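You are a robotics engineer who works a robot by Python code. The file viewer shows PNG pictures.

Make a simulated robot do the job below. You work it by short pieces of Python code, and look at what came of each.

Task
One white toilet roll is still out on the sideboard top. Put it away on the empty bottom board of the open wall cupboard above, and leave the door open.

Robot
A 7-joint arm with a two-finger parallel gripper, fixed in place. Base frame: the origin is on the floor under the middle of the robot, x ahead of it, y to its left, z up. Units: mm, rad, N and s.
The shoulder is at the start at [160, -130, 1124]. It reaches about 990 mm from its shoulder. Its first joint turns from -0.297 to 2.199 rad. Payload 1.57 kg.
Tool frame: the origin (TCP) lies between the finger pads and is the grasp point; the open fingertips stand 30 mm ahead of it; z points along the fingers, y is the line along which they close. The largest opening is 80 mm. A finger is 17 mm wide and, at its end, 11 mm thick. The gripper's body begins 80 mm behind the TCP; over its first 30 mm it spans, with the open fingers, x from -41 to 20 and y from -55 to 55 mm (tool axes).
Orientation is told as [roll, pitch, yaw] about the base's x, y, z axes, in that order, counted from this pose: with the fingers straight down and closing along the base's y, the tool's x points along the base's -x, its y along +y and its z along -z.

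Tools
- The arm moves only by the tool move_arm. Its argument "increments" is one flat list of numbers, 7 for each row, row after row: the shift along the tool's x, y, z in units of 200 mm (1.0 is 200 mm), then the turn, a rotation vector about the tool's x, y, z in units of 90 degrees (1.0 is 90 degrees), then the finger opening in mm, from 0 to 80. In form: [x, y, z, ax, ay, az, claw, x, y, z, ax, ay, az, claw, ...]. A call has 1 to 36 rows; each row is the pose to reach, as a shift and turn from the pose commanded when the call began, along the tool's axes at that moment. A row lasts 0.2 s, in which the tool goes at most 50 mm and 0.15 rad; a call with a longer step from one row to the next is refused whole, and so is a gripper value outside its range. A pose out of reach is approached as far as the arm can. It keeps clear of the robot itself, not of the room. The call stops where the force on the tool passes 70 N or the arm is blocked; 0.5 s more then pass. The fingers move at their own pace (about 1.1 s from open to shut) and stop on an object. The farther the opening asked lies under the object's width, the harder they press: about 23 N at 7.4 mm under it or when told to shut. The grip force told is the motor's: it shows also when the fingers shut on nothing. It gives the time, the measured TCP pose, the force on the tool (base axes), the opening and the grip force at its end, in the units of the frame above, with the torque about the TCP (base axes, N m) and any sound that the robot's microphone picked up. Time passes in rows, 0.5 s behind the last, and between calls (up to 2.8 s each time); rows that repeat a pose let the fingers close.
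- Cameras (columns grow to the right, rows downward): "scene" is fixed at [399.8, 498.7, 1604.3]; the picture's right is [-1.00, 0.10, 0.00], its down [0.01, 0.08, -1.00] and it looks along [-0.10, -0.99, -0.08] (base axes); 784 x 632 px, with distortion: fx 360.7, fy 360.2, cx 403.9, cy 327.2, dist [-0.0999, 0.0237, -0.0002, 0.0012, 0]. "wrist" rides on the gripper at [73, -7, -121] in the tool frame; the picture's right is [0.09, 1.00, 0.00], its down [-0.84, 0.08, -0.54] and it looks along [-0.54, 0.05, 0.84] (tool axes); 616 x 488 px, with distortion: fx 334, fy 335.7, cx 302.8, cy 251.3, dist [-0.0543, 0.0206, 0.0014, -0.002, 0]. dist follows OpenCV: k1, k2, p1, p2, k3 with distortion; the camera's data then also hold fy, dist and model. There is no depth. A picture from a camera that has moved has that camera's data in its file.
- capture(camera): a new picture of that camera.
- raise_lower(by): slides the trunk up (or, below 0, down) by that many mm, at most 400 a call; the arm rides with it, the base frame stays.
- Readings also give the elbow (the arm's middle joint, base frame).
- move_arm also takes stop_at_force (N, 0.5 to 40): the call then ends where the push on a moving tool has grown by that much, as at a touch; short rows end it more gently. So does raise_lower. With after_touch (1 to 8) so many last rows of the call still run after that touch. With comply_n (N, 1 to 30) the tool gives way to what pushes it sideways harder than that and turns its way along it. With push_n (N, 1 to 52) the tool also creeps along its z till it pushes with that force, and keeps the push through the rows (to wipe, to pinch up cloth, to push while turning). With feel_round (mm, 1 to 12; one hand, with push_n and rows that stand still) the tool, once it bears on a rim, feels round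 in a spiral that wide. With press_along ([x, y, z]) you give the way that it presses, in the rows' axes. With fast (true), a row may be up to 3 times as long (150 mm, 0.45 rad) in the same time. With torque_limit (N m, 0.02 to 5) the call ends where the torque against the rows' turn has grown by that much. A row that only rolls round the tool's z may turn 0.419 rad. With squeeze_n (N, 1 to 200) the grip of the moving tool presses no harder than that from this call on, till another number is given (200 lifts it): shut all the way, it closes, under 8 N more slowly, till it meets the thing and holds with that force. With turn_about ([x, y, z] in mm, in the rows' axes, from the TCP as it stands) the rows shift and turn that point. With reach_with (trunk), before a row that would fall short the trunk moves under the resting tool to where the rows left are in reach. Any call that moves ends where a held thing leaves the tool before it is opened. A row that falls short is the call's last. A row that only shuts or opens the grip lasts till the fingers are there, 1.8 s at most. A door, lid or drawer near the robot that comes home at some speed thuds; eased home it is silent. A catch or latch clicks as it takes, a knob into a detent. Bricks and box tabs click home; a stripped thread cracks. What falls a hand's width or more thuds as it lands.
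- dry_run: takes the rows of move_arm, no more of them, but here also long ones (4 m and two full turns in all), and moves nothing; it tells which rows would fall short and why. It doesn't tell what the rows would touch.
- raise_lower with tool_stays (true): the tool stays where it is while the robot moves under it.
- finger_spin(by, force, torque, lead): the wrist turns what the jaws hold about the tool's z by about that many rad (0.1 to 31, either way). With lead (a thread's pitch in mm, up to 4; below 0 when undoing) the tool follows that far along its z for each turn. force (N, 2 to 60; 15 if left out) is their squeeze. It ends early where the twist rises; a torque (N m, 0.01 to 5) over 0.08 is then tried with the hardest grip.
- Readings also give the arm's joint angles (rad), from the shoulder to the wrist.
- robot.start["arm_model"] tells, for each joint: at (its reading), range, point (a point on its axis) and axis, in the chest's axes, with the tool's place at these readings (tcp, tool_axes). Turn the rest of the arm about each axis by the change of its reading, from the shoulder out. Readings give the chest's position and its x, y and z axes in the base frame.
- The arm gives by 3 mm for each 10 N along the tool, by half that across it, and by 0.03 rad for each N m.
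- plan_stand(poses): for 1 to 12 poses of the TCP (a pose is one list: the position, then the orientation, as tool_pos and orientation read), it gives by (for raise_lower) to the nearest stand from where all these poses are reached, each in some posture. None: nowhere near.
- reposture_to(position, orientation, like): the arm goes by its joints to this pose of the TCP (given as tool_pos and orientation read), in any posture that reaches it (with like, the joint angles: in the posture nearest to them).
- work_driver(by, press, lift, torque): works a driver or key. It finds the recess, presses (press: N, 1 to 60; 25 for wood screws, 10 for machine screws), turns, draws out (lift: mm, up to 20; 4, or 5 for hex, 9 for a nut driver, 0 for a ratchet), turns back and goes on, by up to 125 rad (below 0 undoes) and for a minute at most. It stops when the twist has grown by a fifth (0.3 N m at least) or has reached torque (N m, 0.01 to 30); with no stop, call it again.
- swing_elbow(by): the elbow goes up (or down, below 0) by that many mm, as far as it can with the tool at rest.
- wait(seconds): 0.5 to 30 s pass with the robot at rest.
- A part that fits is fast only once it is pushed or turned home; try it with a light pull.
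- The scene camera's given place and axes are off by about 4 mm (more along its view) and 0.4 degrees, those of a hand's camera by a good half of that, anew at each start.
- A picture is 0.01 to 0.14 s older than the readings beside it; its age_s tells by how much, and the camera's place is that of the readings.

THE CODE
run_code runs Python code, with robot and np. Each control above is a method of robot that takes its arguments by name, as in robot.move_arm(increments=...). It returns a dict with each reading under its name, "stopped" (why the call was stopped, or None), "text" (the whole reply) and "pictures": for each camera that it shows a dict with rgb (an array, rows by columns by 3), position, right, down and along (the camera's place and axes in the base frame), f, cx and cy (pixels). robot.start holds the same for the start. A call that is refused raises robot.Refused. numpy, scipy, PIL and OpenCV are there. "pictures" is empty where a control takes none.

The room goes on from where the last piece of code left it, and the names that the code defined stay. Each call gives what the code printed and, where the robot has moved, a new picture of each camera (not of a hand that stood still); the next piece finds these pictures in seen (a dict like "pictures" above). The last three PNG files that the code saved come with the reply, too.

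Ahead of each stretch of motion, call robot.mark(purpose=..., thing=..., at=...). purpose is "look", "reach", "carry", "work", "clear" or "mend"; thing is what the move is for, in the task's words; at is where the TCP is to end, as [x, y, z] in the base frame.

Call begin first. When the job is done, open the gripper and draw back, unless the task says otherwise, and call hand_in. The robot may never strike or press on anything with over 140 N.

Request:
begin()

```text
The code runs in /workdir/runs/start0.
clock: 0.0
tool_pos: [500.1, -23.7, 1443.1]
orientation: [-0.001, 0.002, 0.0]
contact_force: [0.1, -0.3, 0.3]
wrist_torque: [-0.02, 0.04, 0.05]
width: 80.0
grasp_force: 0.0
joint angles: [0.37, -0.04, 0.634, 1.311, 0.024, 1.864, 0.269]
elbow: [181.7, -115.7, 1528.7]
trunk travel left (down, up): [-699.0, 91.0]
chest position: [160.8, 0.7, 1124.3]
chest axes: [[1.0, 0.0002, -0.0003], [-0.0002, 1.0, -0.0003], [0.0003, 0.0003, 1.0]]
at 0 s; pictures: scene, wrist
```

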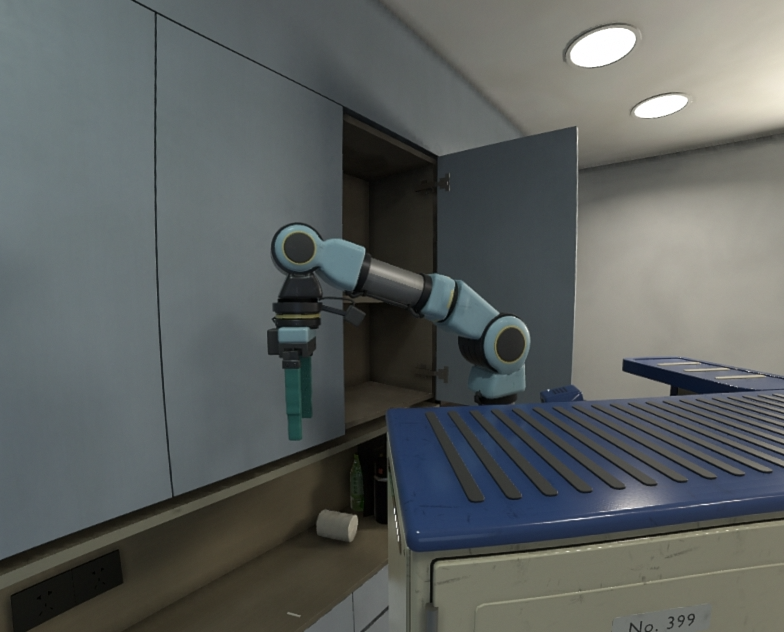

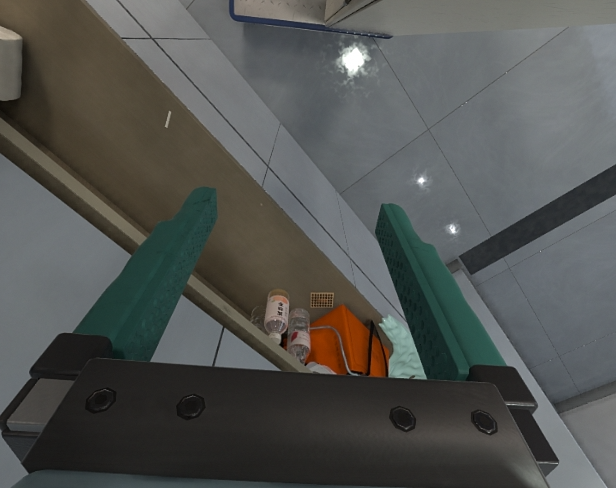

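```python
import pprint
s=robot.start
for k,v in s.items():
    if k not in('pictures',): print(k, ':', v)
for c,p in s['pictures'].items():
    print(c,{k:v for k,v in p.items() if k!='rgb'})
from PIL import Image
im=Image.fromarray(s['pictures']['scene']['rgb'])
im.save('scene0.png')
im.crop((270,380,450,632)).resize((900,1260),Image.LANCZOS).save('a.png')
im.crop((300,80,600,460)).resize((1050,1330),Image.LANCZOS).save('b.png')
Image.fromarray(s['pictures']['wrist']['rgb']).resize((1232,976),Image.LANCZOS).save('c.png')
```

```text
stopped : None
text : clock: 0.0
tool_pos: [500.1, -23.7, 1443.1]
orientation: [-0.001, 0.002, 0.0]
contact_force: [0.1, -0.3, 0.3]
wrist_torque: [-0.02, 0.04, 0.05]
width: 80.0
grasp_force: 0.0
joint angles: [0.37, -0.04, 0.634, 1.311, 0.024, 1.864, 0.269]
elbow: [181.7, -115.7, 1528.7]
trunk travel left (down, up): [-699.0, 91.0]
chest position: [160.8, 0.7, 1124.3]
chest axes: [[1.0, 0.0002, -0.0003], [-0.0002, 1.0, -0.0003], [0.0003, 0.0003, 1.0]]
clock : 0.0
tool_pos : [500.1, -23.7, 1443.1]
orientation : [-0.001, 0.002, 0.0]
contact_force : [0.1, -0.3, 0.3]
wrist_torque : [-0.02, 0.04, 0.05]
width : 80.0
grasp_force : 0.0
joint angles : [0.37, -0.04, 0.634, 1.311, 0.024, 1.864, 0.269]
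elbow : [181.7, -115.7, 1528.7]
trunk travel left (down, up) : [-699.0, 91.0]
chest position : [160.8, 0.7, 1124.3]
chest axes : [[1.0, 0.0002, -0.0003], [-0.0002, 1.0, -0.0003], [0.0003, 0.0003, 1.0]]
arm_model : {'at': [0.37001, -0.04102, 0.63286, 1.31039, 0.02531, 1.86471, 0.2693], 'range': [[-0.2618, 2.16421], [-0.31416, 2.70526], [-2.56563, 2.56563], [0.03491, 2.56563], [-2.86234, 2.86234], [-2.00713, 2.00713], [-3.00197, 3.00197]], 'point': [[-0.4, -130.3, -99.6], [-0.4, -130.3, 0.4], [-5.0, -128.5, 121.2], [21.8, -114.3, 404.2], [116.1, -87.2, 474.6], [340.2, -25.3, 544.9], [340.1, -25.3, 474.9]], 'axis': [[0.0003, 0.0003, -1.0], [0.3617, 0.9323, 0.0004], [-0.0386, 0.0146, 0.9992], [-0.2593, 0.9655, -0.0241], [0.9226, 0.255, 0.2895], [-0.2664, 0.9639, 0.0001], [-0.0003, 0.0, -1.0]], 'slides': [False, False, False, False, False, False, False], 'tcp': [340.1, -25.3, 319.9], 'tool_axes': [[-1.0, -0.0004, 0.0003], [-0.0004, 1.0, 0.0], [-0.0003, 0.0, -1.0]]}
scene {'position': array([ 399.8,  498.7, 1604.3]), 'right': array([-0.9952,  0.0975,  0.    ]), 'down': array([ 0.008 ,  0.0816, -0.9966]), 'along': array([-0.0971, -0.9919, -0.0819]), 'f': 360.7, 'cx': 403.9, 'cy': 327.2, 'fy': 360.2, 'dist': array([-0.0999,  0.0237, -0.0002,  0.0012,  0.    ]), 'model': 'radial', 'age_s': 0.05}
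wrist {'position': array([ 429.5,  -30.8, 1565.6]), 'right': array([-0.0936,  0.9956, -0.0012]), 'down': array([0.8368, 0.0792, 0.5418]), 'along': array([ 0.5395,  0.0496, -0.8405]), 'f': 334.0, 'cx': 302.8, 'cy': 251.3, 'fy': 335.7, 'dist': array([-0.0543,  0.0206,  0.0014, -0.002 ,  0.    ]), 'model': 'radial', 'age_s': 0.039}
at 0 s; pictures: a.png, b.png, c.png
```

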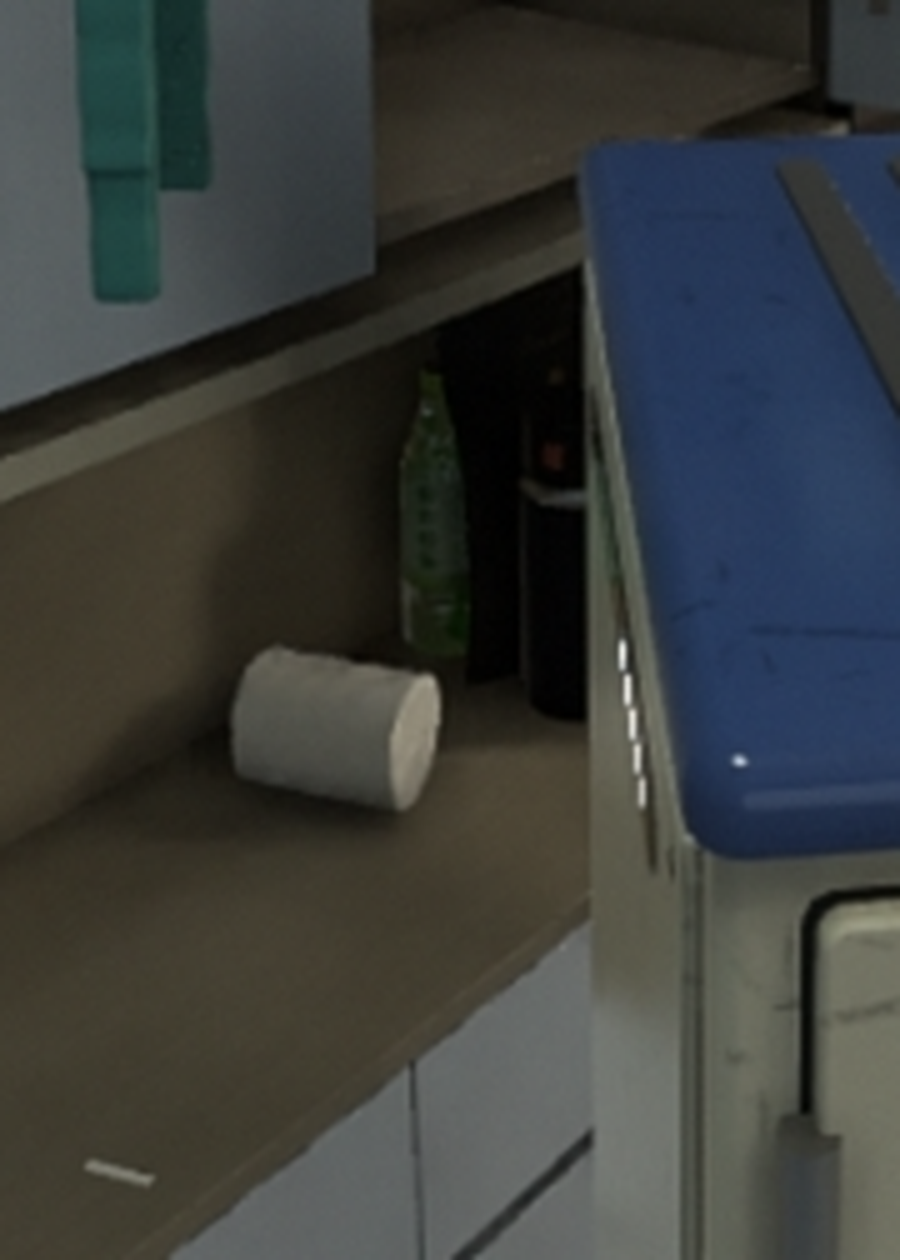

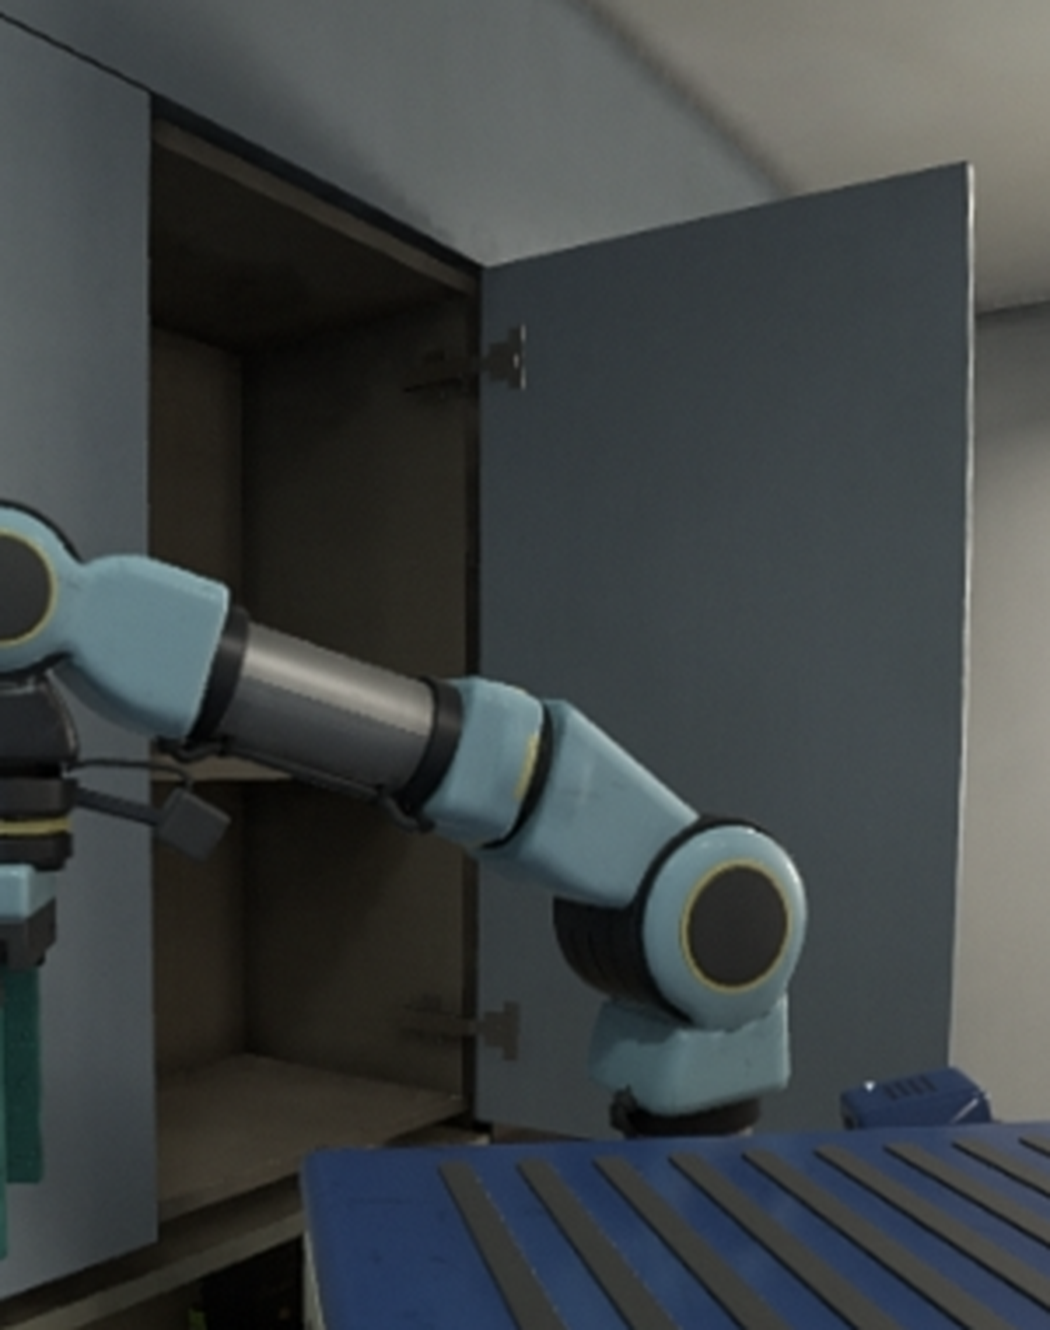

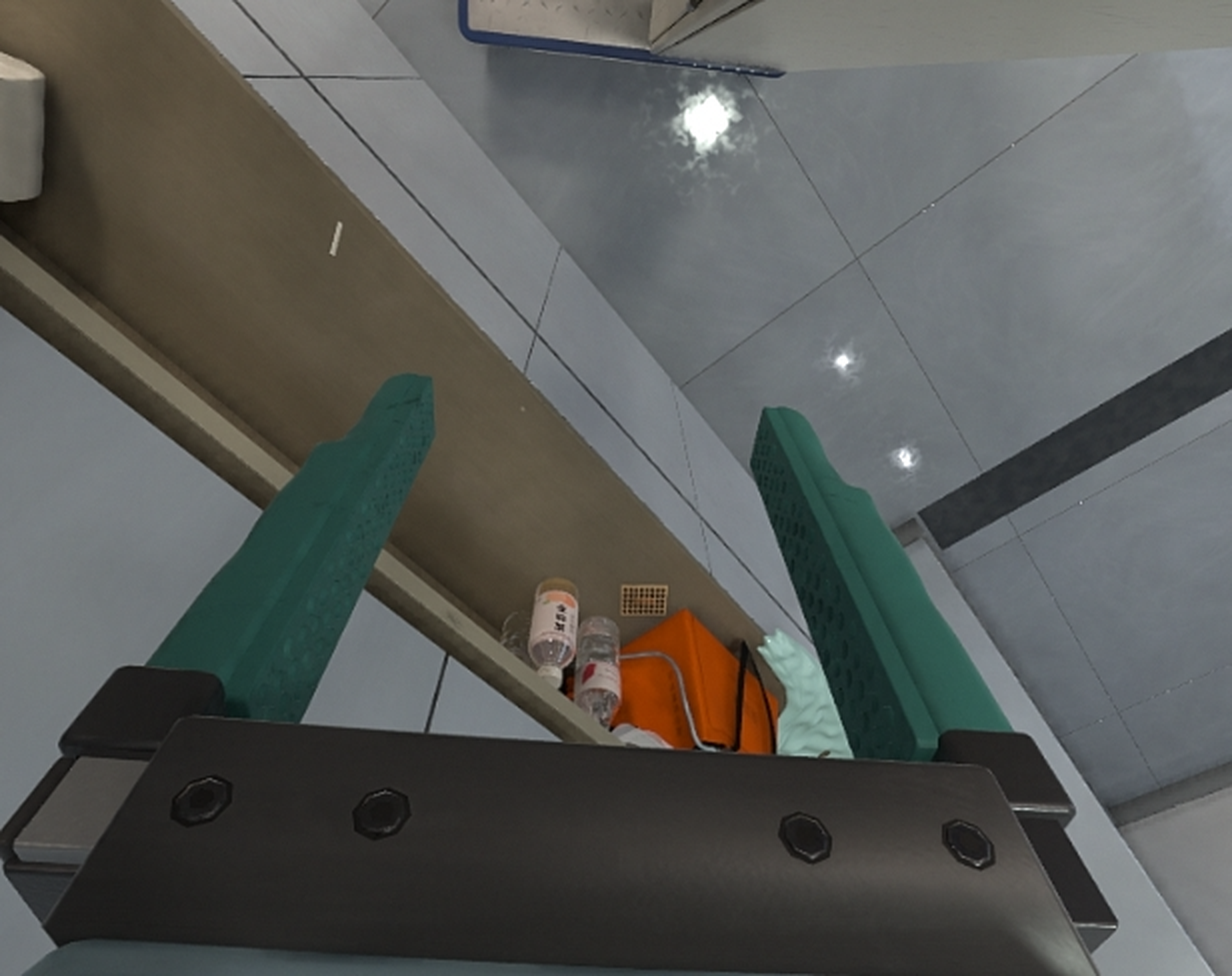

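```python
import cv2
def ray(p,u,v):
    K=np.array([[p['f'],0,p['cx']],[0,p['fy'],p['cy']],[0,0,1]])
    x,y=cv2.undistortPointsIter(np.array([[[u,v]]],float),K,np.array(p['dist']),None,None,(3,100,1e-9))[0,0]
    d=x*p['right']+y*p['down']+p['along']
    return np.array(p['position'],float),d/np.linalg.norm(d)
def proj(p,P):
    P=np.atleast_2d(np.array(P,float))-p['position']
    C=np.stack([P@p['right'],P@p['down'],P@p['along']],1)
    K=np.array([[p['f'],0,p['cx']],[0,p['fy'],p['cy']],[0,0,1]])
    return cv2.projectPoints(C,np.zeros(3),np.zeros(3),K,np.array(p['dist']))[0][:,0]
def tri(*rs):
    A=np.zeros((3,3));b=np.zeros(3)
    for o,d in rs:
        M=np.eye(3)-np.outer(d,d);A+=M;b+=M@o
    P=np.linalg.solve(A,b)
    return P,[round(np.linalg.norm(np.cross(P-o,d)),1) for o,d in rs]
def onz(r,z):
    o,d=r;return o+d*(z-o[2])/d[2]
np.set_printoptions(precision=3,suppress=True)
S0=s['pictures']['scene'];W0=s['pictures']['wrist']
def A(x,y): return (270+(x+.5)/5-.5,380+(y+.5)/5-.5)
def C(x,y): return ((x+.5)/2-.5,(y+.5)/2-.5)
print('stick a',tri(ray(S0,*A(152,1182)),ray(W0,*C(340,223))))
print('stick b',tri(ray(S0,*A(87,1165)),ray(W0,*C(332,255))))
print('seam',tri(ray(S0,*A(411,1062)),ray(W0,*C(244,76))))
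def crop(p,box,k,name,gain=1.0,gamma=1.0):
    a=p['rgb'].astype(float)/255
    a=np.clip((a*gain)**gamma,0,1)
    im=Image.fromarray((a*255).astype(np.uint8)).crop(box)
    im=im.resize((int(im.width*k),int(im.height*k)),Image.BICUBIC); im.save(name); return im
crop(S0,(300,495,375,555),14,'a.png',1.5,0.8)
crop(W0,(0,0,80,130),9,'b.png',1.3,0.8)
crop(S0,(320,270,480,470),6,'c.png',1.8,0.7)
```

```text
stick a (array([ 584.559, -302.074,  814.121]), [np.float64(1.0), np.float64(1.0)])
stick b (array([ 619.224, -314.745,  813.533]), [np.float64(0.8), np.float64(0.8)])
seam (array([ 457.387, -387.104,  800.105]), [np.float64(0.5), np.float64(0.5)])
at 0 s; pictures: a.png, b.png, c.png
```

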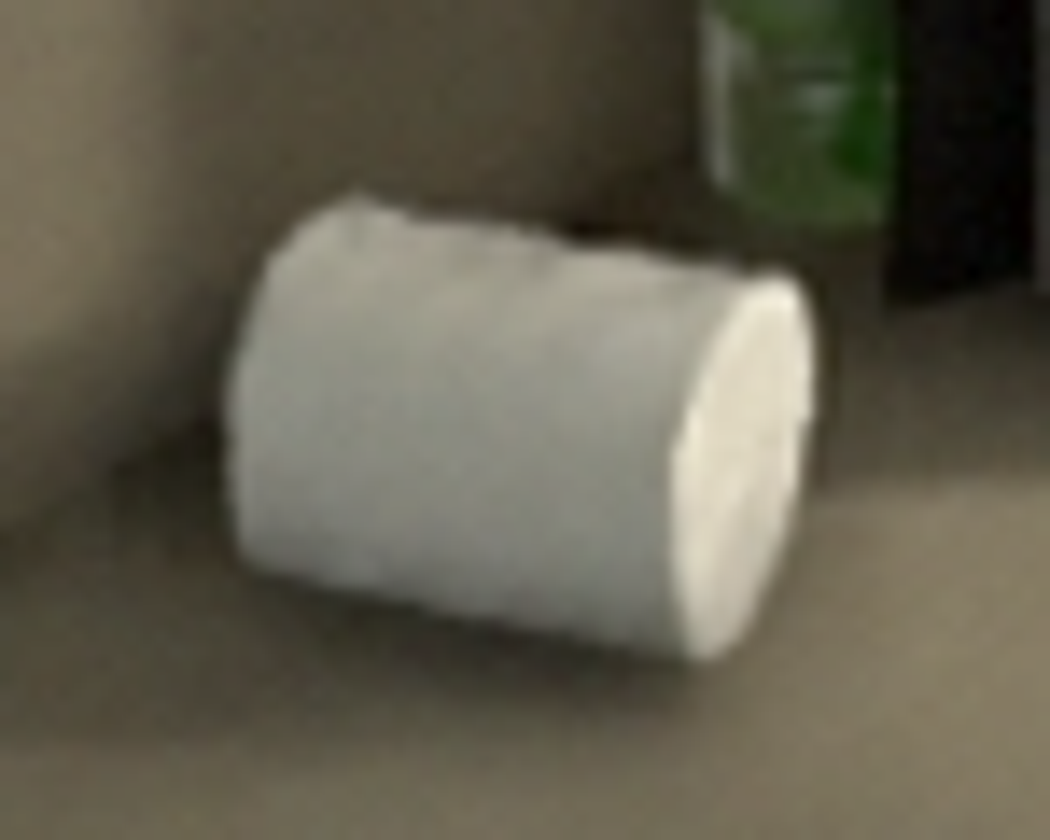

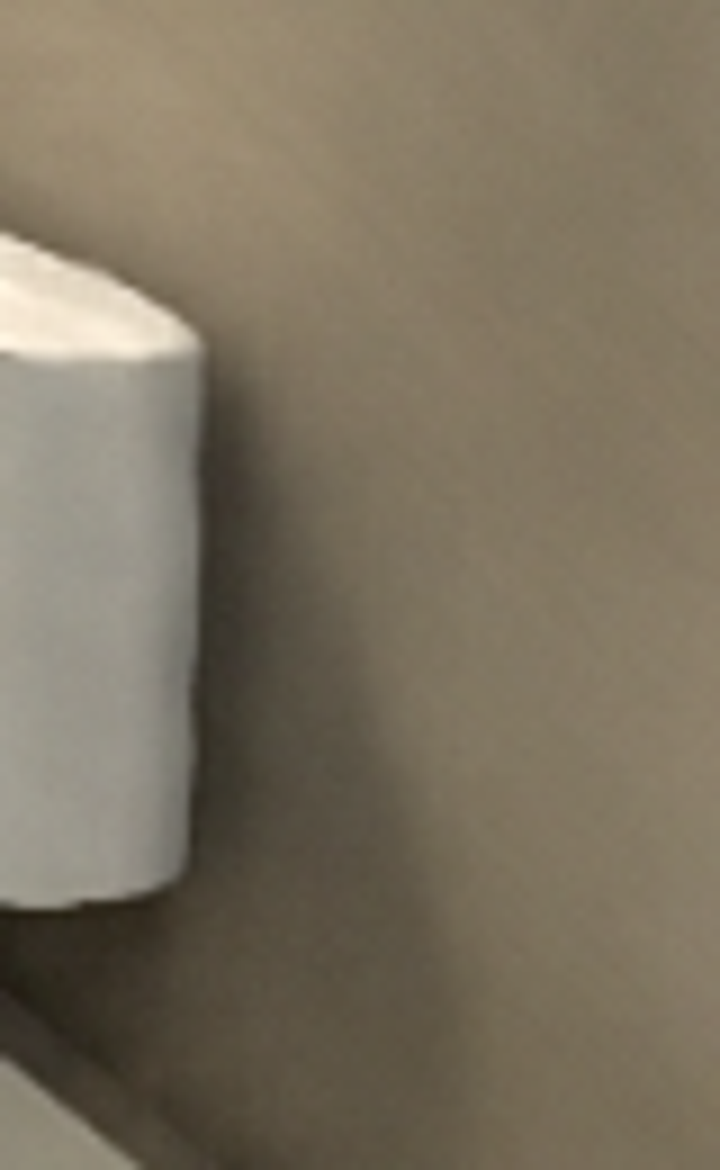

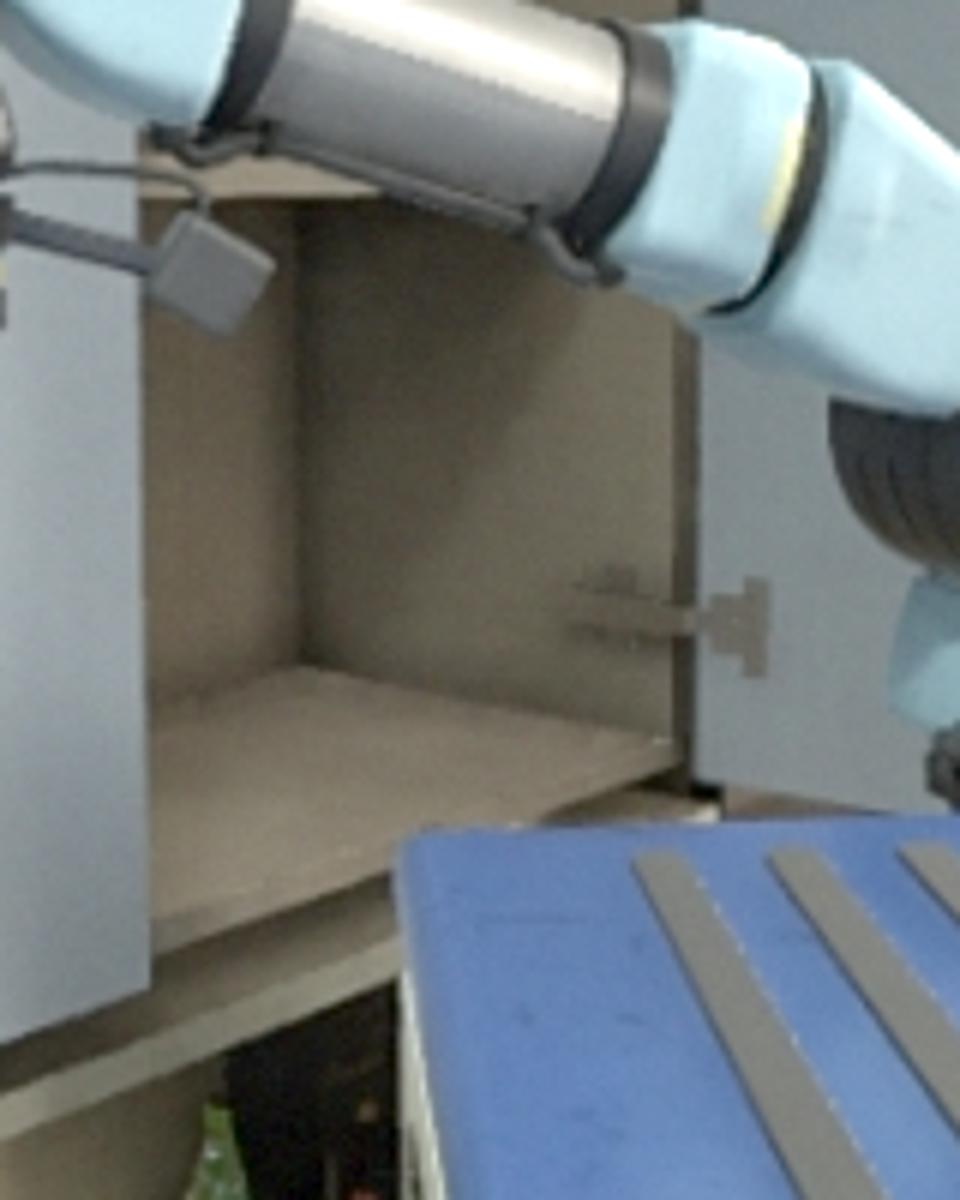

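```python
zt=812
E=[onz(ray(W0,*C(*q)),zt) for q in [(170,0),(244,78),(524,374),(710,573)]]
print(np.array(E))
E2=[onz(ray(S0,*A(*q)),zt) for q in [(150,1252),(585,897)]]
print(np.array(E2))
d=E[-1]-E[0];print(np.degrees(np.arctan2(d[1],d[0])))
def plane(p,a,b):
    o,d1=ray(p,*a);_,d2=ray(p,*b);n=np.cross(d1,d2);n/=np.linalg.norm(n);return n,n@o
def line2(p1,p2):
    d=np.cross(p1[0],p2[0]);d/=np.linalg.norm(d)
    P=np.linalg.solve(np.array([p1[0],p2[0],d]),[p1[1],p2[1],d@np.array([500,-500,1200])]);return P,d
# door bottom edge
print('door bottom',line2(plane(S0,(0,559),(345,434)),plane(W0,C(0,308),C(545,738))))
print('door seam',tri(ray(S0,173,496),ray(W0,*C(447,654))))
crop(S0,(0,420,400,632),3.5,'a.png',1.5,0.8)
crop(W0,(0,90,320,390),4,'b.png',1.3,0.8)
```

```text
[[ 400.952 -438.775  812.   ]
 [ 458.156 -381.904  812.   ]
 [ 740.237 -101.213  812.   ]
 [1017.801  174.017  812.   ]]
[[ 578.035 -263.503  812.   ]
 [ 356.091 -495.729  812.   ]]
44.810998742724784
door bottom (array([ 423.35 , -414.272, 1265.603]), array([-0.737, -0.676,  0.022]))
door seam (array([ 746.55 , -102.818, 1261.957]), [np.float64(0.2), np.float64(0.2)])
at 0 s; pictures: a.png, b.png
```

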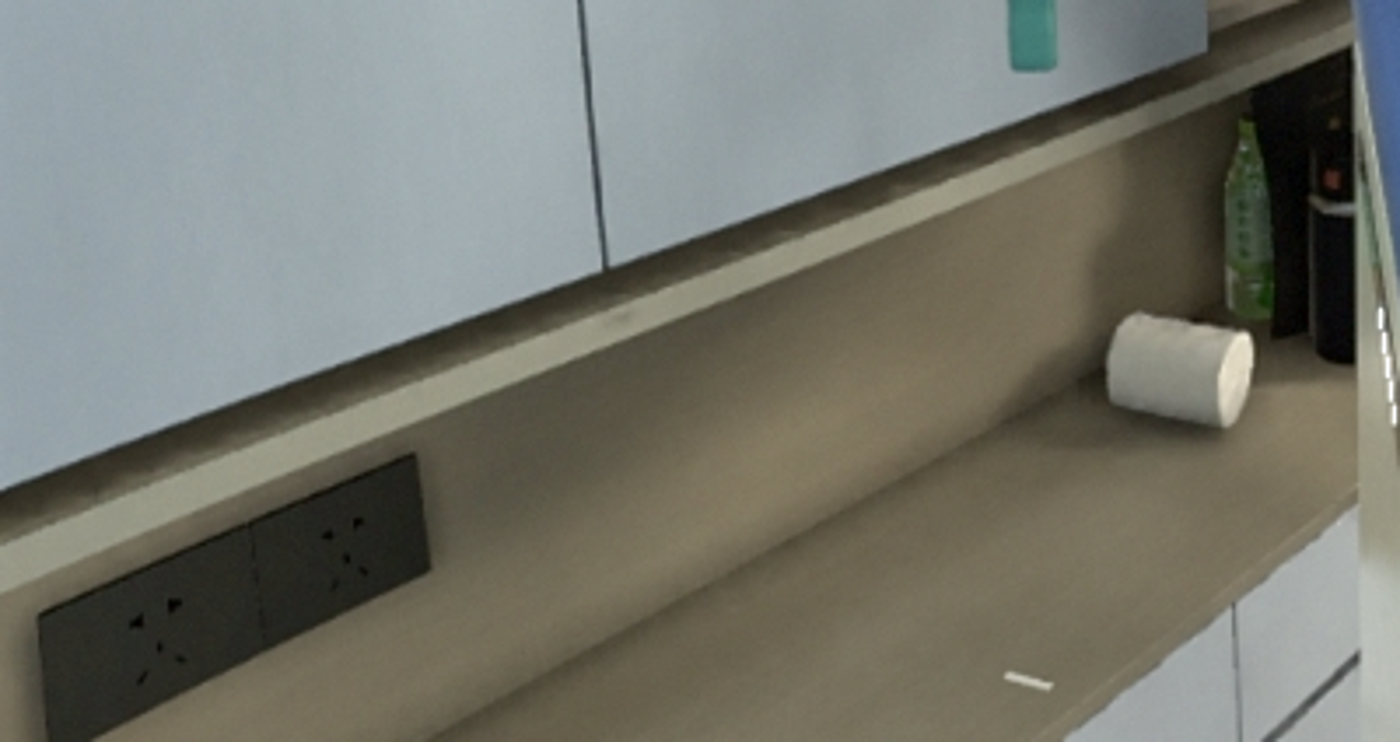

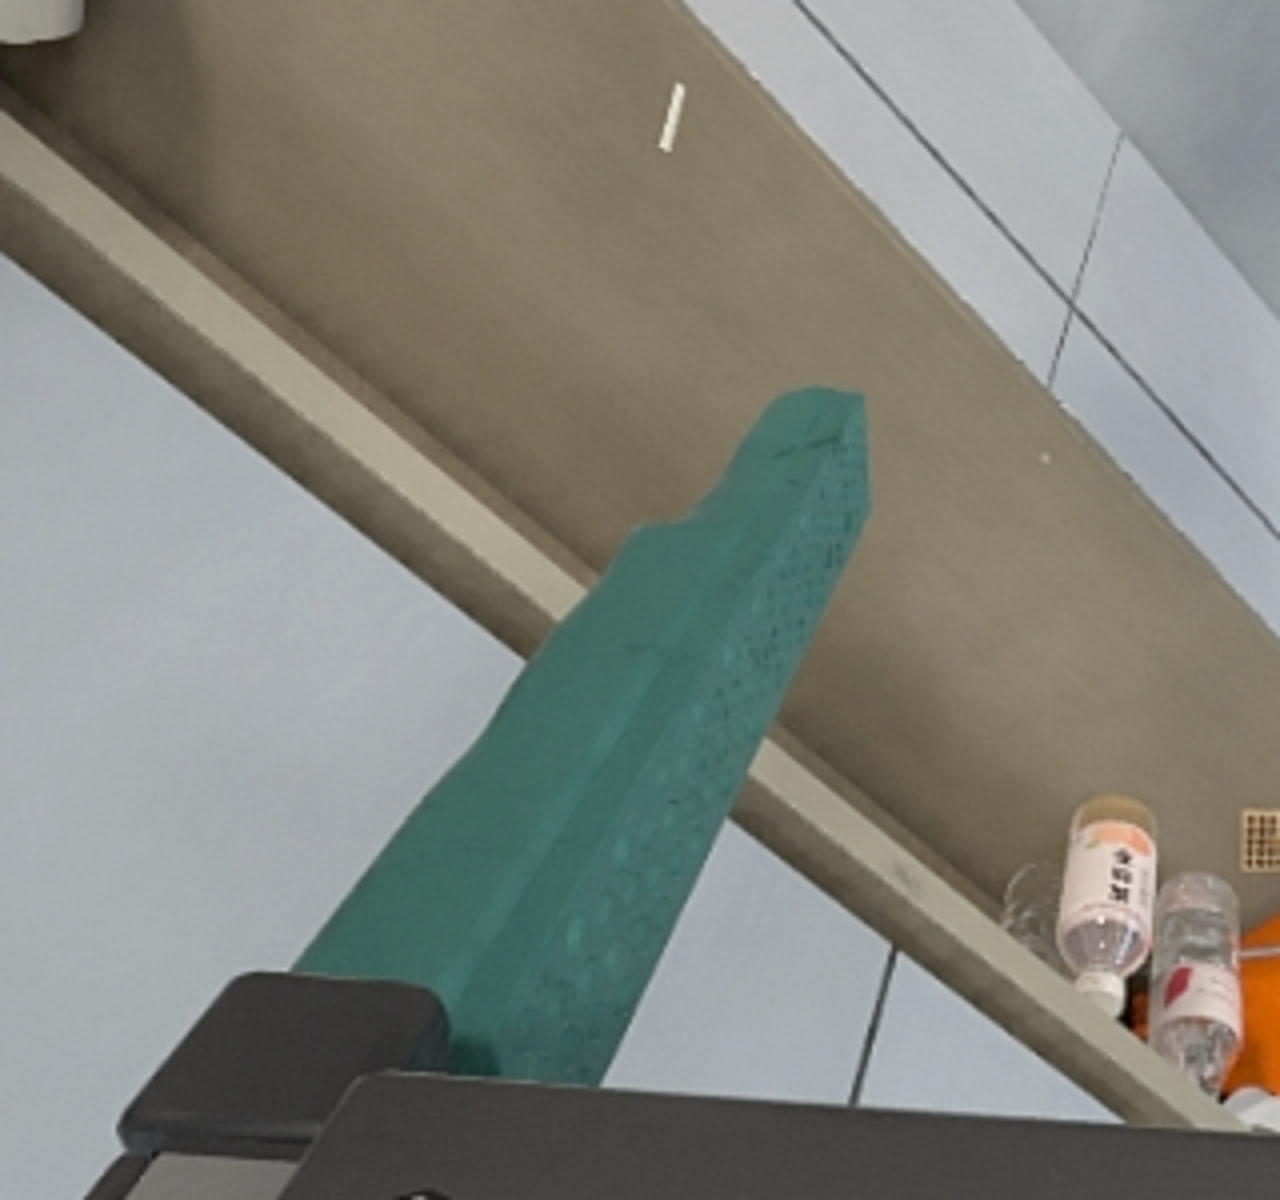

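```python
a=np.radians(45.0)
U=np.array([np.cos(a),np.sin(a),0]);N=np.array([np.sin(a),-np.cos(a),0]);Z=np.array([0,0,1.])
def w(P): P=np.array(P,float);return np.array([P@U,P@N,P[2]])
def b_(u,n,z): return u*U+n*N+z*Z
def onn(r,n):
    o,d=r;return o+d*(n-o@N)/(d@N)
def onu(r,u):
    o,d=r;return o+d*(u-o@U)/(d@U)
def Cc(x,y): return (320+(x+.5)/6-.5,270+(y+.5)/6-.5)
print('seam',w(onn(ray(S0,173,496),598)))
print('closed door corner',w(onn(ray(S0,*Cc(150,988)),598)),w(onz(ray(S0,*Cc(150,988)),1262)))
print('closed door top',w(onn(ray(S0,343,106),598)), w(onn(ray(S0,156,13),598)))
print('board front right',w(onn(ray(S0,*Cc(672,742)),618)))
print('board front left',w(onn(ray(S0,*Cc(150,922)),618)))
P=w(onn(ray(S0,*Cc(672,742)),618))
print('board back right',w(onu(ray(S0,*Cc(303,665)),P[0])),w(onz(ray(S0,*Cc(303,665)),P[2])))
print('shelf back right',w(onu(ray(S0,*Cc(300,200)),P[0])))
print('shelf front under',w(onn(ray(S0,*Cc(145,199)),630)),w(onn(ray(S0,*Cc(370,198)),630)))
print('ledge top/bottom',w(onn(ray(S0,*Cc(0,1095)),597)),w(onn(ray(S0,*Cc(0,1140)),597)),w(onn(ray(S0,*Cc(390,938)),597)),w(onn(ray(S0,*Cc(390,980)),597)))
T=w(onn(ray(S0,438,156),598));print('door top hinge',T)
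print('door top free',w(onz(ray(S0,577,127),T[2])),onz(ray(S0,577,127),T[2]))
print('wall back',w(onz(ray(S0,430/3.5,420+740/3.5),zt)),w(onz(ray(S0,1000/3.5,420+420/3.5),zt)))
for nm,q in dict(green=(437,660),dark=(562,720),box=(470,685)).items(): print(nm,w(onz(ray(S0,*A(*q)),zt)))
# roll fit
from scipy.optimize import least_squares
from scipy.spatial import ConvexHull
sS=np.array([(350,200),(450,218),(560,238),(680,262),(780,272),(808,310),(816,380),(803,480),(775,570),(740,640),(705,660),(600,640),(450,610),(330,587),(250,565),(230,500),(228,400),(250,310),(290,240)])
sS=(sS+.5)/14-.5+[300,495]
sW=np.array([(2,233),(100,270),(180,320),(204,350),(200,500),(196,700),(190,860),(150,892),(50,908),(2,905)]);sW=(sW+.5)/9-.5
def cylpts(q):
    x,y,z,th,r,L=q
    ax=np.array([np.cos(th),np.sin(th),0]);sd=np.array([-np.sin(th),np.cos(th),0])
    t=np.linspace(0,2*np.pi,90,endpoint=False)
    ring=r*(np.outer(np.cos(t),sd)+np.outer(np.sin(t),Z))
    return np.vstack([ring+ax*L/2,ring-ax*L/2])+[x,y,z]
def sil(p,q,pts):
    h=cv2.convexHull(proj(p,cylpts(q)).astype(np.float32))
    return np.array([cv2.pointPolygonTest(h,(float(a),float(b)),True) for a,b in pts])
def res(q): return np.concatenate([sil(S0,q,sS),sil(W0,q,sW),[(q[2]-q[4]-zt)*0.2]])
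c=onz(ray(S0,337,526),850)
f=least_squares(res,[*c,-0.3,38,110],diff_step=1e-3,x_scale=[1,1,1,.01,1,1]);print(f.x,np.degrees(f.x[3]),w(f.x[:3]),f.fun)
q0=f.x
```

```text
seam [ 455.736  598.    1263.042]
closed door corner [  57.454  598.    1262.436] [  56.716  598.853 1262.   ]
closed door top [  53.679  598.    2066.558] [ 453.844  598.    2066.887]
board front right [-349.916  618.    1280.431]
board front left [  39.247  618.    1281.652]
board back right [-349.916  910.823 1281.502] [-353.186  914.079 1280.431]
shelf back right [-349.916  909.866 1584.134]
shelf front under [  24.554  630.    1591.489] [-115.304  630.    1590.272]
ledge top/bottom [ 137.16   597.    1241.938] [ 137.987  597.    1223.415] [ -90.275  597.    1243.366] [ -90.029  597.    1222.741]
door top hinge [-351.435  598.    2065.285]
door top free [-402.11   181.84  2065.285] [-155.754 -412.915 2065.285]
wall back [512.782 905.638 812.   ] [ 54.016 912.325 812.   ]
green [-215.3    855.671  812.   ]
dark [-221.526  734.715  812.   ]
box [-209.063  814.318  812.   ]
[ 512.885 -614.455  855.824   -0.36    42.185  112.067] -20.62699049318973 [-71.82  797.15  855.824] [ 0.081  0.111  0.111  0.264 -0.311  0.052  0.006  0.159  0.371  0.284
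  0.223  0.108  0.043 -0.079 -0.235 -0.122 -0.646 -0.776 -0.405  0.151
 -0.436 -0.182 -0.142 -0.08  -0.179  0.053  1.373  0.035 -0.222  0.328]
at 0 s; pictures: none, as the robot has not moved
```

```python
from scipy.spatial.transform import Rotation as Ro, Slerp
M=s['arm_model'];qa=np.array(M['at']);PT=np.array(M['point']);AX=np.array(M['axis']);RG=np.array(M['range'])
def fk(q,chest):
    R=np.eye(3);t=np.zeros(3);pts=[]
    for i in range(7):
        pts.append(R@PT[i]+t)
        Ri=Ro.from_rotvec(AX[i]/np.linalg.norm(AX[i])*(q[i]-qa[i])).as_matrix()
        t=t+R@(PT[i]-Ri@PT[i]);R=R@Ri
    return R@np.array(M['tcp'])+t+chest,R@np.array(M['tool_axes']).T,np.array(pts)+chest
R0=np.diag([-1.,1,-1])
def o2R(o): return Ro.from_euler('xyz',o).as_matrix()@R0
def R2o(R): return Ro.from_matrix(R@R0.T).as_euler('xyz')
def toolR(head,down,roll=0):
    return o2R([0,-np.radians(90-down),np.radians(head)])@Ro.from_rotvec([0,0,np.radians(roll)]).as_matrix()
def ik(P,R,q,chest):
    def r(x):
        p,Rr,_=fk(x,chest)
        return np.concatenate([p-P,300*Ro.from_matrix(Rr@R.T).as_rotvec(),3*(x-q)])
    f=least_squares(r,np.clip(q,RG[:,0]+1e-3,RG[:,1]-1e-3),bounds=(RG[:,0],RG[:,1]));return f.x,np.linalg.norm(f.fun[:6])
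def rows(P0,Rc,poses):
    out=[]
    for P,R,g in poses:
        out+=list(Rc.T@(np.array(P)-P0)/200)+list(Ro.from_matrix(Rc.T@R).as_rotvec()/(np.pi/2))+[g]
    return [float(x) for x in out]
def bez(cp,t):
    cp=[np.array(c,float) for c in cp]
    while len(cp)>1: cp=[a*(1-t)+b*t for a,b in zip(cp,cp[1:])]
    return cp[0]
def path(cp,Ra,Rb,n,g,ease=0.6,r0=0,r1=1):
    tt=np.linspace(0,1,400);PP=np.array([bez(cp,t) for t in tt]);L=np.r_[0,np.cumsum(np.linalg.norm(np.diff(PP,axis=0),axis=1))]
    sl=Slerp([0,1],Ro.from_matrix([Ra,Rb]));out=[]
    for i in range(1,n+1):
        x=i/n;e=x-ease*np.sin(2*np.pi*x)/(2*np.pi)
        out.append((bez(cp,np.interp(e*L[-1],L,tt)),sl(np.clip((e-r0)/(r1-r0),0,1)).as_matrix(),g))
    return out
G=q0[:3];Rg=toolR(-20.6,40)
pre=G-150*Rg[:,2]
for dz in (0,-120,-220):
    ch=np.array(s['chest position'])+[0,0,dz];q=np.array(s['joint angles'])
    P0=np.array(s['tool_pos'])+[0,0,dz]
    ps=path([P0,b_(150,420,1130),b_(-130,560,1030),pre],o2R(s['orientation']),Rg,24,80)+path([pre,G],Rg,Rg,4,80)
    ps+=path([G,b_(-130,450,950),b_(-150,400,1380),b_(-130,740,1340)],Rg,toolR(-45,40),24,80)
    print('dz',dz)
    for i,(P,R,g) in enumerate(ps):
        q,e=ik(P,R,q,ch)
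        if i%4==3:
            _,_,pt=fk(q,ch);print(i,round(e,1),q.round(2),'tcp',w(P).round(),'el',w(pt[3]).round(),'fa',w(pt[4]).round(),'wr',w(pt[5]).round())
P0=np.array(s['tool_pos']);Rs=o2R(s['orientation'])
ps=path([P0,b_(150,420,1130),b_(-130,560,1030),pre],Rs,Rg,24,80)+path([pre,G],Rg,Rg,4,80)
print(robot.dry_run(increments=rows(P0,Rs,ps))['text'])
print(robot.plan_stand(poses=[[*map(float,G),*map(float,R2o(Rg))],[*map(float,b_(-130,740,1325)),*map(float,R2o(toolR(-45,40)))]])['text'])
```

```text
dz 0
3 0.0 [ 0.42 -0.21  0.51  1.62  0.08  1.64  0.13] tcp [ 302.  380. 1389.] el [  21.  150. 1526.] fa [ 107.  215. 1580.] wr [ 293.  367. 1613.]
7 26.0 [-0.05 -0.31 -0.    2.02 -0.06  1.28  0.15] tcp [ 225.  407. 1289.] el [ -43.  147. 1520.] fa [  45.  226. 1543.] wr [ 223.  387. 1510.]
11 44.7 [ 0.65 -0.31 -0.    2.49  0.29  0.65 -0.7 ] tcp [  95.  466. 1160.] el [  10.  118. 1520.] fa [  25.  234. 1487.] wr [  51.  432. 1350.]
15 12.5 [ 0.68  0.06 -0.62  2.57  1.34  0.58 -2.23] tcp [ -38.  553. 1052.] el [   5.  263. 1525.] fa [ -42.  341. 1446.] wr [-108.  444. 1236.]
19 0.0 [ 0.89  0.51 -0.58  2.4   1.8   0.95 -2.67] tcp [-109.  638.  986.] el [ -23.  427. 1460.] fa [ -85.  470. 1366.] wr [-178.  492. 1142.]
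23 0.0 [ 0.93  0.68 -0.51  2.27  1.94  1.03 -2.69] tcp [-119.  693.  952.] el [ -36.  480. 1416.] fa [ -97.  520. 1321.] wr [-191.  535. 1097.]
27 0.0 [ 0.84  0.97 -0.38  1.99  2.18  0.95 -2.67] tcp [-72. 797. 856.] el [ -12.  556. 1324.] fa [ -59.  608. 1226.] wr [-143.  640. 1000.]
31 0.0 [ 0.85  0.88 -0.42  2.19  2.21  1.03 -2.77] tcp [-82. 735. 877.] el [ -17.  536. 1354.] fa [ -67.  574. 1251.] wr [-148.  576. 1022.]
35 0.0 [ 0.91  0.64 -0.54  2.51  2.11  1.09 -2.86] tcp [-102.  625.  946.] el [ -31.  468. 1428.] fa [ -85.  489. 1322.] wr [-156.  461. 1091.]
39 21.0 [ 0.64 -0.11 -1.    2.57  1.31  0.68 -2.19] tcp [-126.  519. 1108.] el [ -14.  185. 1527.] fa [ -85.  256. 1459.] wr [-181.  365. 1265.]
43 9.1 [ 1.58 -0.31  0.    2.23  0.93  0.86 -1.41] tcp [-138.  554. 1292.] el [  84.  144. 1520.] fa [  -2.  229. 1518.] wr [-165.  389. 1436.]
47 0.0 [ 1.57 -0.15  0.25  1.94  0.76  0.7  -0.99] tcp [-134.  674. 1342.] el [  44.  196. 1529.] fa [ -17.  299. 1541.] wr [-140.  501. 1486.]
51 0.0 [ 1.53 -0.01  0.35  1.81  0.57  0.59 -0.75] tcp [-130.  740. 1340.] el [   8.  239. 1528.] fa [ -38.  350. 1540.] wr [-130.  568. 1485.]
dz -120
3 0.0 [ 0.42 -0.21  0.5   1.58  0.08  1.68  0.11] tcp [ 296.  382. 1283.] el [  21.  150. 1406.] fa [ 104.  215. 1464.] wr [ 287.  369. 1508.]
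7 30.4 [ 0.01 -0.31 -0.    1.89 -0.05  1.41  0.08] tcp [ 209.  413. 1212.] el [ -39.  142. 1400.] fa [  40.  225. 1438.] wr [ 210.  399. 1437.]
11 62.0 [ 0.76 -0.31 -0.    2.22  0.26  0.98 -0.73] tcp [  76.  476. 1121.] el [  20.  118. 1400.] fa [  22.  238. 1400.] wr [  27.  468. 1321.]
15 0.0 [ 1.11 -0.18 -0.17  2.42  0.85  0.69 -1.64] tcp [ -50.  563. 1038.] el [  26.  170. 1408.] fa [ -27.  271. 1368.] wr [-112.  441. 1217.]
19 0.0 [ 1.18  0.17 -0.23  2.31  1.36  0.73 -2.18] tcp [-111.  643.  982.] el [ -27.  298. 1396.] fa [ -87.  379. 1330.] wr [-180.  498. 1139.]
23 0.0 [ 1.19  0.33 -0.19  2.24  1.59  0.76 -2.35] tcp [-119.  693.  952.] el [ -50.  355. 1374.] fa [-107.  432. 1300.] wr [-191.  535. 1097.]
27 0.0 [ 1.06  0.65 -0.11  2.04  1.93  0.67 -2.54] tcp [-72. 797. 856.] el [ -56.  467. 1303.] fa [ -91.  545. 1218.] wr [-143.  640. 1000.]
31 0.0 [ 1.09  0.52 -0.15  2.23  1.96  0.72 -2.61] tcp [-82. 735. 877.] el [ -54.  427. 1335.] fa [ -93.  497. 1245.] wr [-148.  576. 1022.]
35 0.0 [ 1.18  0.2  -0.23  2.48  1.77  0.72 -2.51] tcp [-102.  625.  946.] el [ -31.  310. 1392.] fa [ -85.  378. 1308.] wr [-156.  461. 1091.]
39 4.2 [ 1.67 -0.31 -0.02  2.42  1.06  0.91 -1.76] tcp [-126.  519. 1108.] el [  89.  149. 1400.] fa [  -4.  223. 1375.] wr [-167.  353. 1251.]
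43 15.3 [ 1.58 -0.31  0.    1.88  0.75  1.11 -1.09] tcp [-138.  554. 1292.] el [  84.  144. 1400.] fa [   3.  224. 1440.] wr [-170.  395. 1441.]
47 0.0 [ 1.56 -0.13  0.24  1.59  0.56  0.97 -0.72] tcp [-134.  674. 1342.] el [  40.  200. 1409.] fa [ -16.  294. 1460.] wr [-140.  501. 1486.]
51 0.0 [ 1.51  0.01  0.33  1.45  0.39  0.88 -0.51] tcp [-130.  740. 1340.] el [   4.  244. 1407.] fa [ -38.  345. 1458.] wr [-130.  568. 1485.]
dz -220
3 0.0 [ 0.43 -0.21  0.49  1.53  0.08  1.73  0.1 ] tcp [ 290.  384. 1200.] el [  21.  152. 1306.] fa [ 102.  216. 1370.] wr [ 281.  371. 1425.]
7 28.0 [ 0.07 -0.31 -0.    1.76 -0.03  1.54  0.01] tcp [ 197.  418. 1158.] el [ -36.  139. 1300.] fa [  35.  221. 1353.] wr [ 193.  403. 1385.]
11 61.8 [ 0.82 -0.31 -0.    1.97  0.25  1.24 -0.72] tcp [  63.  484. 1096.] el [  25.  118. 1300.] fa [  20.  235. 1329.] wr [  10.  477. 1309.]
15 0.0 [ 1.24 -0.26 -0.06  2.21  0.67  0.92 -1.38] tcp [ -57.  570. 1030.] el [  49.  145. 1304.] fa [ -10.  250. 1298.] wr [-119.  448. 1209.]
19 0.0 [ 1.25  0.01 -0.14  2.17  1.03  0.81 -1.75] tcp [-112.  647.  980.] el [  -2.  240. 1307.] fa [ -68.  336. 1274.] wr [-181.  501. 1137.]
23 0.0 [ 1.25  0.14 -0.11  2.13  1.25  0.76 -1.92] tcp [-119.  693.  952.] el [ -25.  288. 1298.] fa [ -87.  382. 1254.] wr [-191.  536. 1097.]
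27 0.0 [ 1.14  0.44 -0.    2.01  1.59  0.58 -2.17] tcp [-72. 797. 856.] el [ -52.  400. 1252.] fa [ -88.  496. 1188.] wr [-143.  640. 1000.]
31 0.0 [ 1.19  0.3  -0.03  2.17  1.6   0.6  -2.2 ] tcp [-82. 735. 877.] el [ -41.  348. 1278.] fa [ -84.  440. 1213.] wr [-148.  576. 1022.]
35 0.0 [ 1.27 -0.03 -0.12  2.36  1.33  0.68 -1.97] tcp [-102.  625.  946.] el [   5.  226. 1309.] fa [ -57.  316. 1258.] wr [-156.  461. 1091.]
39 27.6 [ 1.7  -0.31 -0.    2.13  0.9   1.13 -1.48] tcp [-126.  519. 1108.] el [  91.  152. 1300.] fa [  -5.  225. 1310.] wr [-192.  368. 1251.]
43 0.0 [ 1.67 -0.3   0.06  1.59  0.71  1.3  -0.92] tcp [-138.  554. 1292.] el [  86.  155. 1301.] fa [  14.  223. 1370.] wr [-156.  383. 1437.]
47 0.0 [ 1.6  -0.04  0.29  1.2   0.45  1.22 -0.53] tcp [-134.  674. 1342.] el [  13.  229. 1309.] fa [ -31.  307. 1390.] wr [-140.  501. 1486.]
51 0.0 [ 1.48  0.12  0.36  1.03  0.24  1.18 -0.35] tcp [-130.  740. 1340.] el [ -22.  279. 1300.] fa [ -54.  361. 1383.] wr [-130.  568. 1485.]
would fall short: row 7, 8, 9, 10, 11, 12, 13, 14, 15, 16, 17, 18, 19, 20, 21, 22, 23, 24, 25, 26, 27 (row 7: joint 2 at its end (1 is at the shoulder); short by 11.0 mm and 0.017 rad; another posture of the arm reaches the last pose; with reach_with the robot looks for a place from which the rows are in reach)
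by: 0.0
at 0 s; pictures: scene, wrist
```

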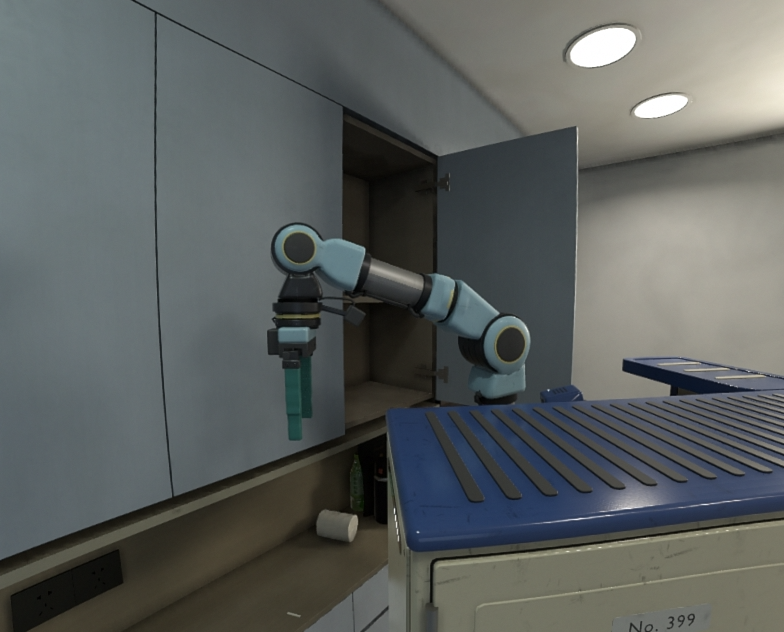

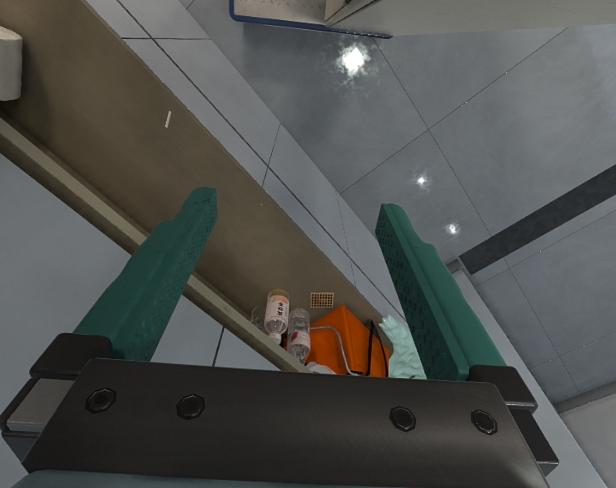

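```python
def sdbox(P,lo,hi):
    lo=np.array(lo,float);hi=np.array(hi,float);d=np.maximum(lo-P,P-hi)
    return np.linalg.norm(np.maximum(d,0),axis=-1)+np.minimum(d.max(-1),0)
BX=[((-400,592,0),(2000,920,812)),((-400,595,1220),(2000,920,1282)),((38,596,1220),(2000,920,2400)),((-400,596,812),(-348,920,2400)),((-400,615,1583),(60,920,1610)),((-400,908,0),(2000,1000,2400)),((-350,690,812),(-205,910,1150))]
Wm=np.array([U,N,Z])
def sdf(P):
    Q=np.atleast_2d(P)@Wm.T
    d=[sdbox(Q,*b) for b in BX]
    e=np.array([-51,-416,0.]);e/=np.linalg.norm(e);f_=np.array([-e[1],e[0],0])
    D=Q-[-351,598,0];D=np.stack([D@e,D@f_,D[:,2]],1)
    d.append(sdbox(D,(0,-20,1260),(420,5,2070)))
    return np.min(d,0)
def spheres(q,ch):
    p,R,pt=fk(q,ch)
    S=[(pt[3],65),(pt[4],52),((pt[3]+pt[4])/2,55),(pt[5],55),(pt[6],45)]+[(pt[4]+(pt[5]-pt[4])*t,45) for t in(.25,.5,.75)]
    S+=[(p+R@np.array(v),r) for v,r in [((0,46,22),12),((0,-46,22),12),((0,48,-30),16),((0,-48,-30),16),((-10,30,-100),40),((-10,-30,-100),40),((80,-7,-130),28)]]
    return np.array([c for c,r in S]),np.array([r for c,r in S])
def clear(q,ch):
    c,r=spheres(q,ch);return sdf(c)-r
dz=-220
ch=np.array(s['chest position'])+[0,0,dz];qs=np.array(s['joint angles'])
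qp,e=ik(pre,Rg,np.array([1.25,0.14,-0.11,2.13,1.25,0.76,-1.92]),ch)
n=20
def traj(x): return np.array([bez([qs,x[:7],x[7:14],x[14:21],x[21:]],t) for t in np.linspace(0,1,n+1)])
def cost(x):
    T=traj(x);F=[fk(q,ch) for q in T];P=np.array([f[0] for f in F])
    r=[np.diff(T,axis=0).ravel()*60,np.diff(P,axis=0).ravel()*0.5,np.diff(P,2,axis=0).ravel()*1.5]
    r.append(np.concatenate([np.maximum(0,65-clear(q,ch)) for q in T])*2)
    r.append(np.maximum(0,RG[:,0]+0.09-T).ravel()*1500);r.append(np.maximum(0,T-RG[:,1]+0.09).ravel()*1500)
    r.append((P[-1]-pre)*10);r.append(Ro.from_matrix(F[-1][1]@Rg.T).as_rotvec()*3000)
    return np.concatenate(r)
x0=np.concatenate([qs+(qp-qs)*t for t in(.25,.5,.75,1)])
f=least_squares(cost,x0,max_nfev=25);xr=f.x
for q in traj(xr)[::2]:
    p,R,pt=fk(q,ch);print(q.round(2),w(p).round(),R2o(R).round(2),'wr',w(pt[5]).round(),round(np.linalg.norm((pt[5]-pt[1])[:2])),clear(q,ch).min().round())
```

```text
[ 0.37 -0.04  0.63  1.31  0.02  1.86  0.27] [ 337.  372. 1224.] [-0.  0.  0.] wr [ 337.  372. 1449.] 357 156.0
[ 0.39 -0.1   0.54  1.52  0.02  1.73  0.11] [ 311.  399. 1171.] [-0.03  0.02  0.04] wr [ 320.  396. 1395.] 354 128.0
[ 0.44 -0.15  0.46  1.72  0.05  1.53 -0.12] [ 288.  430. 1118.] [-0.02 -0.02  0.13] wr [ 286.  423. 1343.] 343 98.0
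[ 0.51 -0.19  0.38  1.9   0.12  1.32 -0.37] [ 262.  460. 1068.] [ 0.01 -0.11  0.21] wr [ 240.  448. 1291.] 326 82.0
[ 0.6  -0.22  0.3   2.07  0.25  1.11 -0.63] [ 233.  487. 1025.] [ 0.04 -0.24  0.23] wr [ 183.  467. 1243.] 308 73.0
[ 0.69 -0.23  0.21  2.2   0.41  0.94 -0.86] [197. 514. 992.] [ 0.07 -0.38  0.16] wr [ 121.  479. 1200.] 292 62.0
[ 0.79 -0.22  0.11  2.3   0.61  0.82 -1.08] [154. 542. 969.] [ 0.12 -0.51 -0.01] wr [  58.  484. 1164.] 282 69.0
[ 0.89 -0.18  0.02  2.36  0.83  0.75 -1.27] [101. 572. 955.] [ 0.2  -0.62 -0.23] wr [  -3.  486. 1135.] 282 83.0
[ 1.   -0.11 -0.07  2.36  1.03  0.72 -1.46] [ 39. 605. 950.] [ 0.26 -0.71 -0.46] wr [ -62.  490. 1115.] 297 94.0
[ 1.11 -0.01 -0.13  2.29  1.19  0.73 -1.67] [-35. 645. 950.] [ 0.24 -0.8  -0.55] wr [-122.  504. 1102.] 332 94.0
[ 1.22  0.13 -0.14  2.14  1.26  0.76 -1.93] [-115.  691.  952.] [-0.   -0.87 -0.36] wr [-186.  534. 1097.] 389 20.0
at 0 s; pictures: none, as the robot has not moved
```

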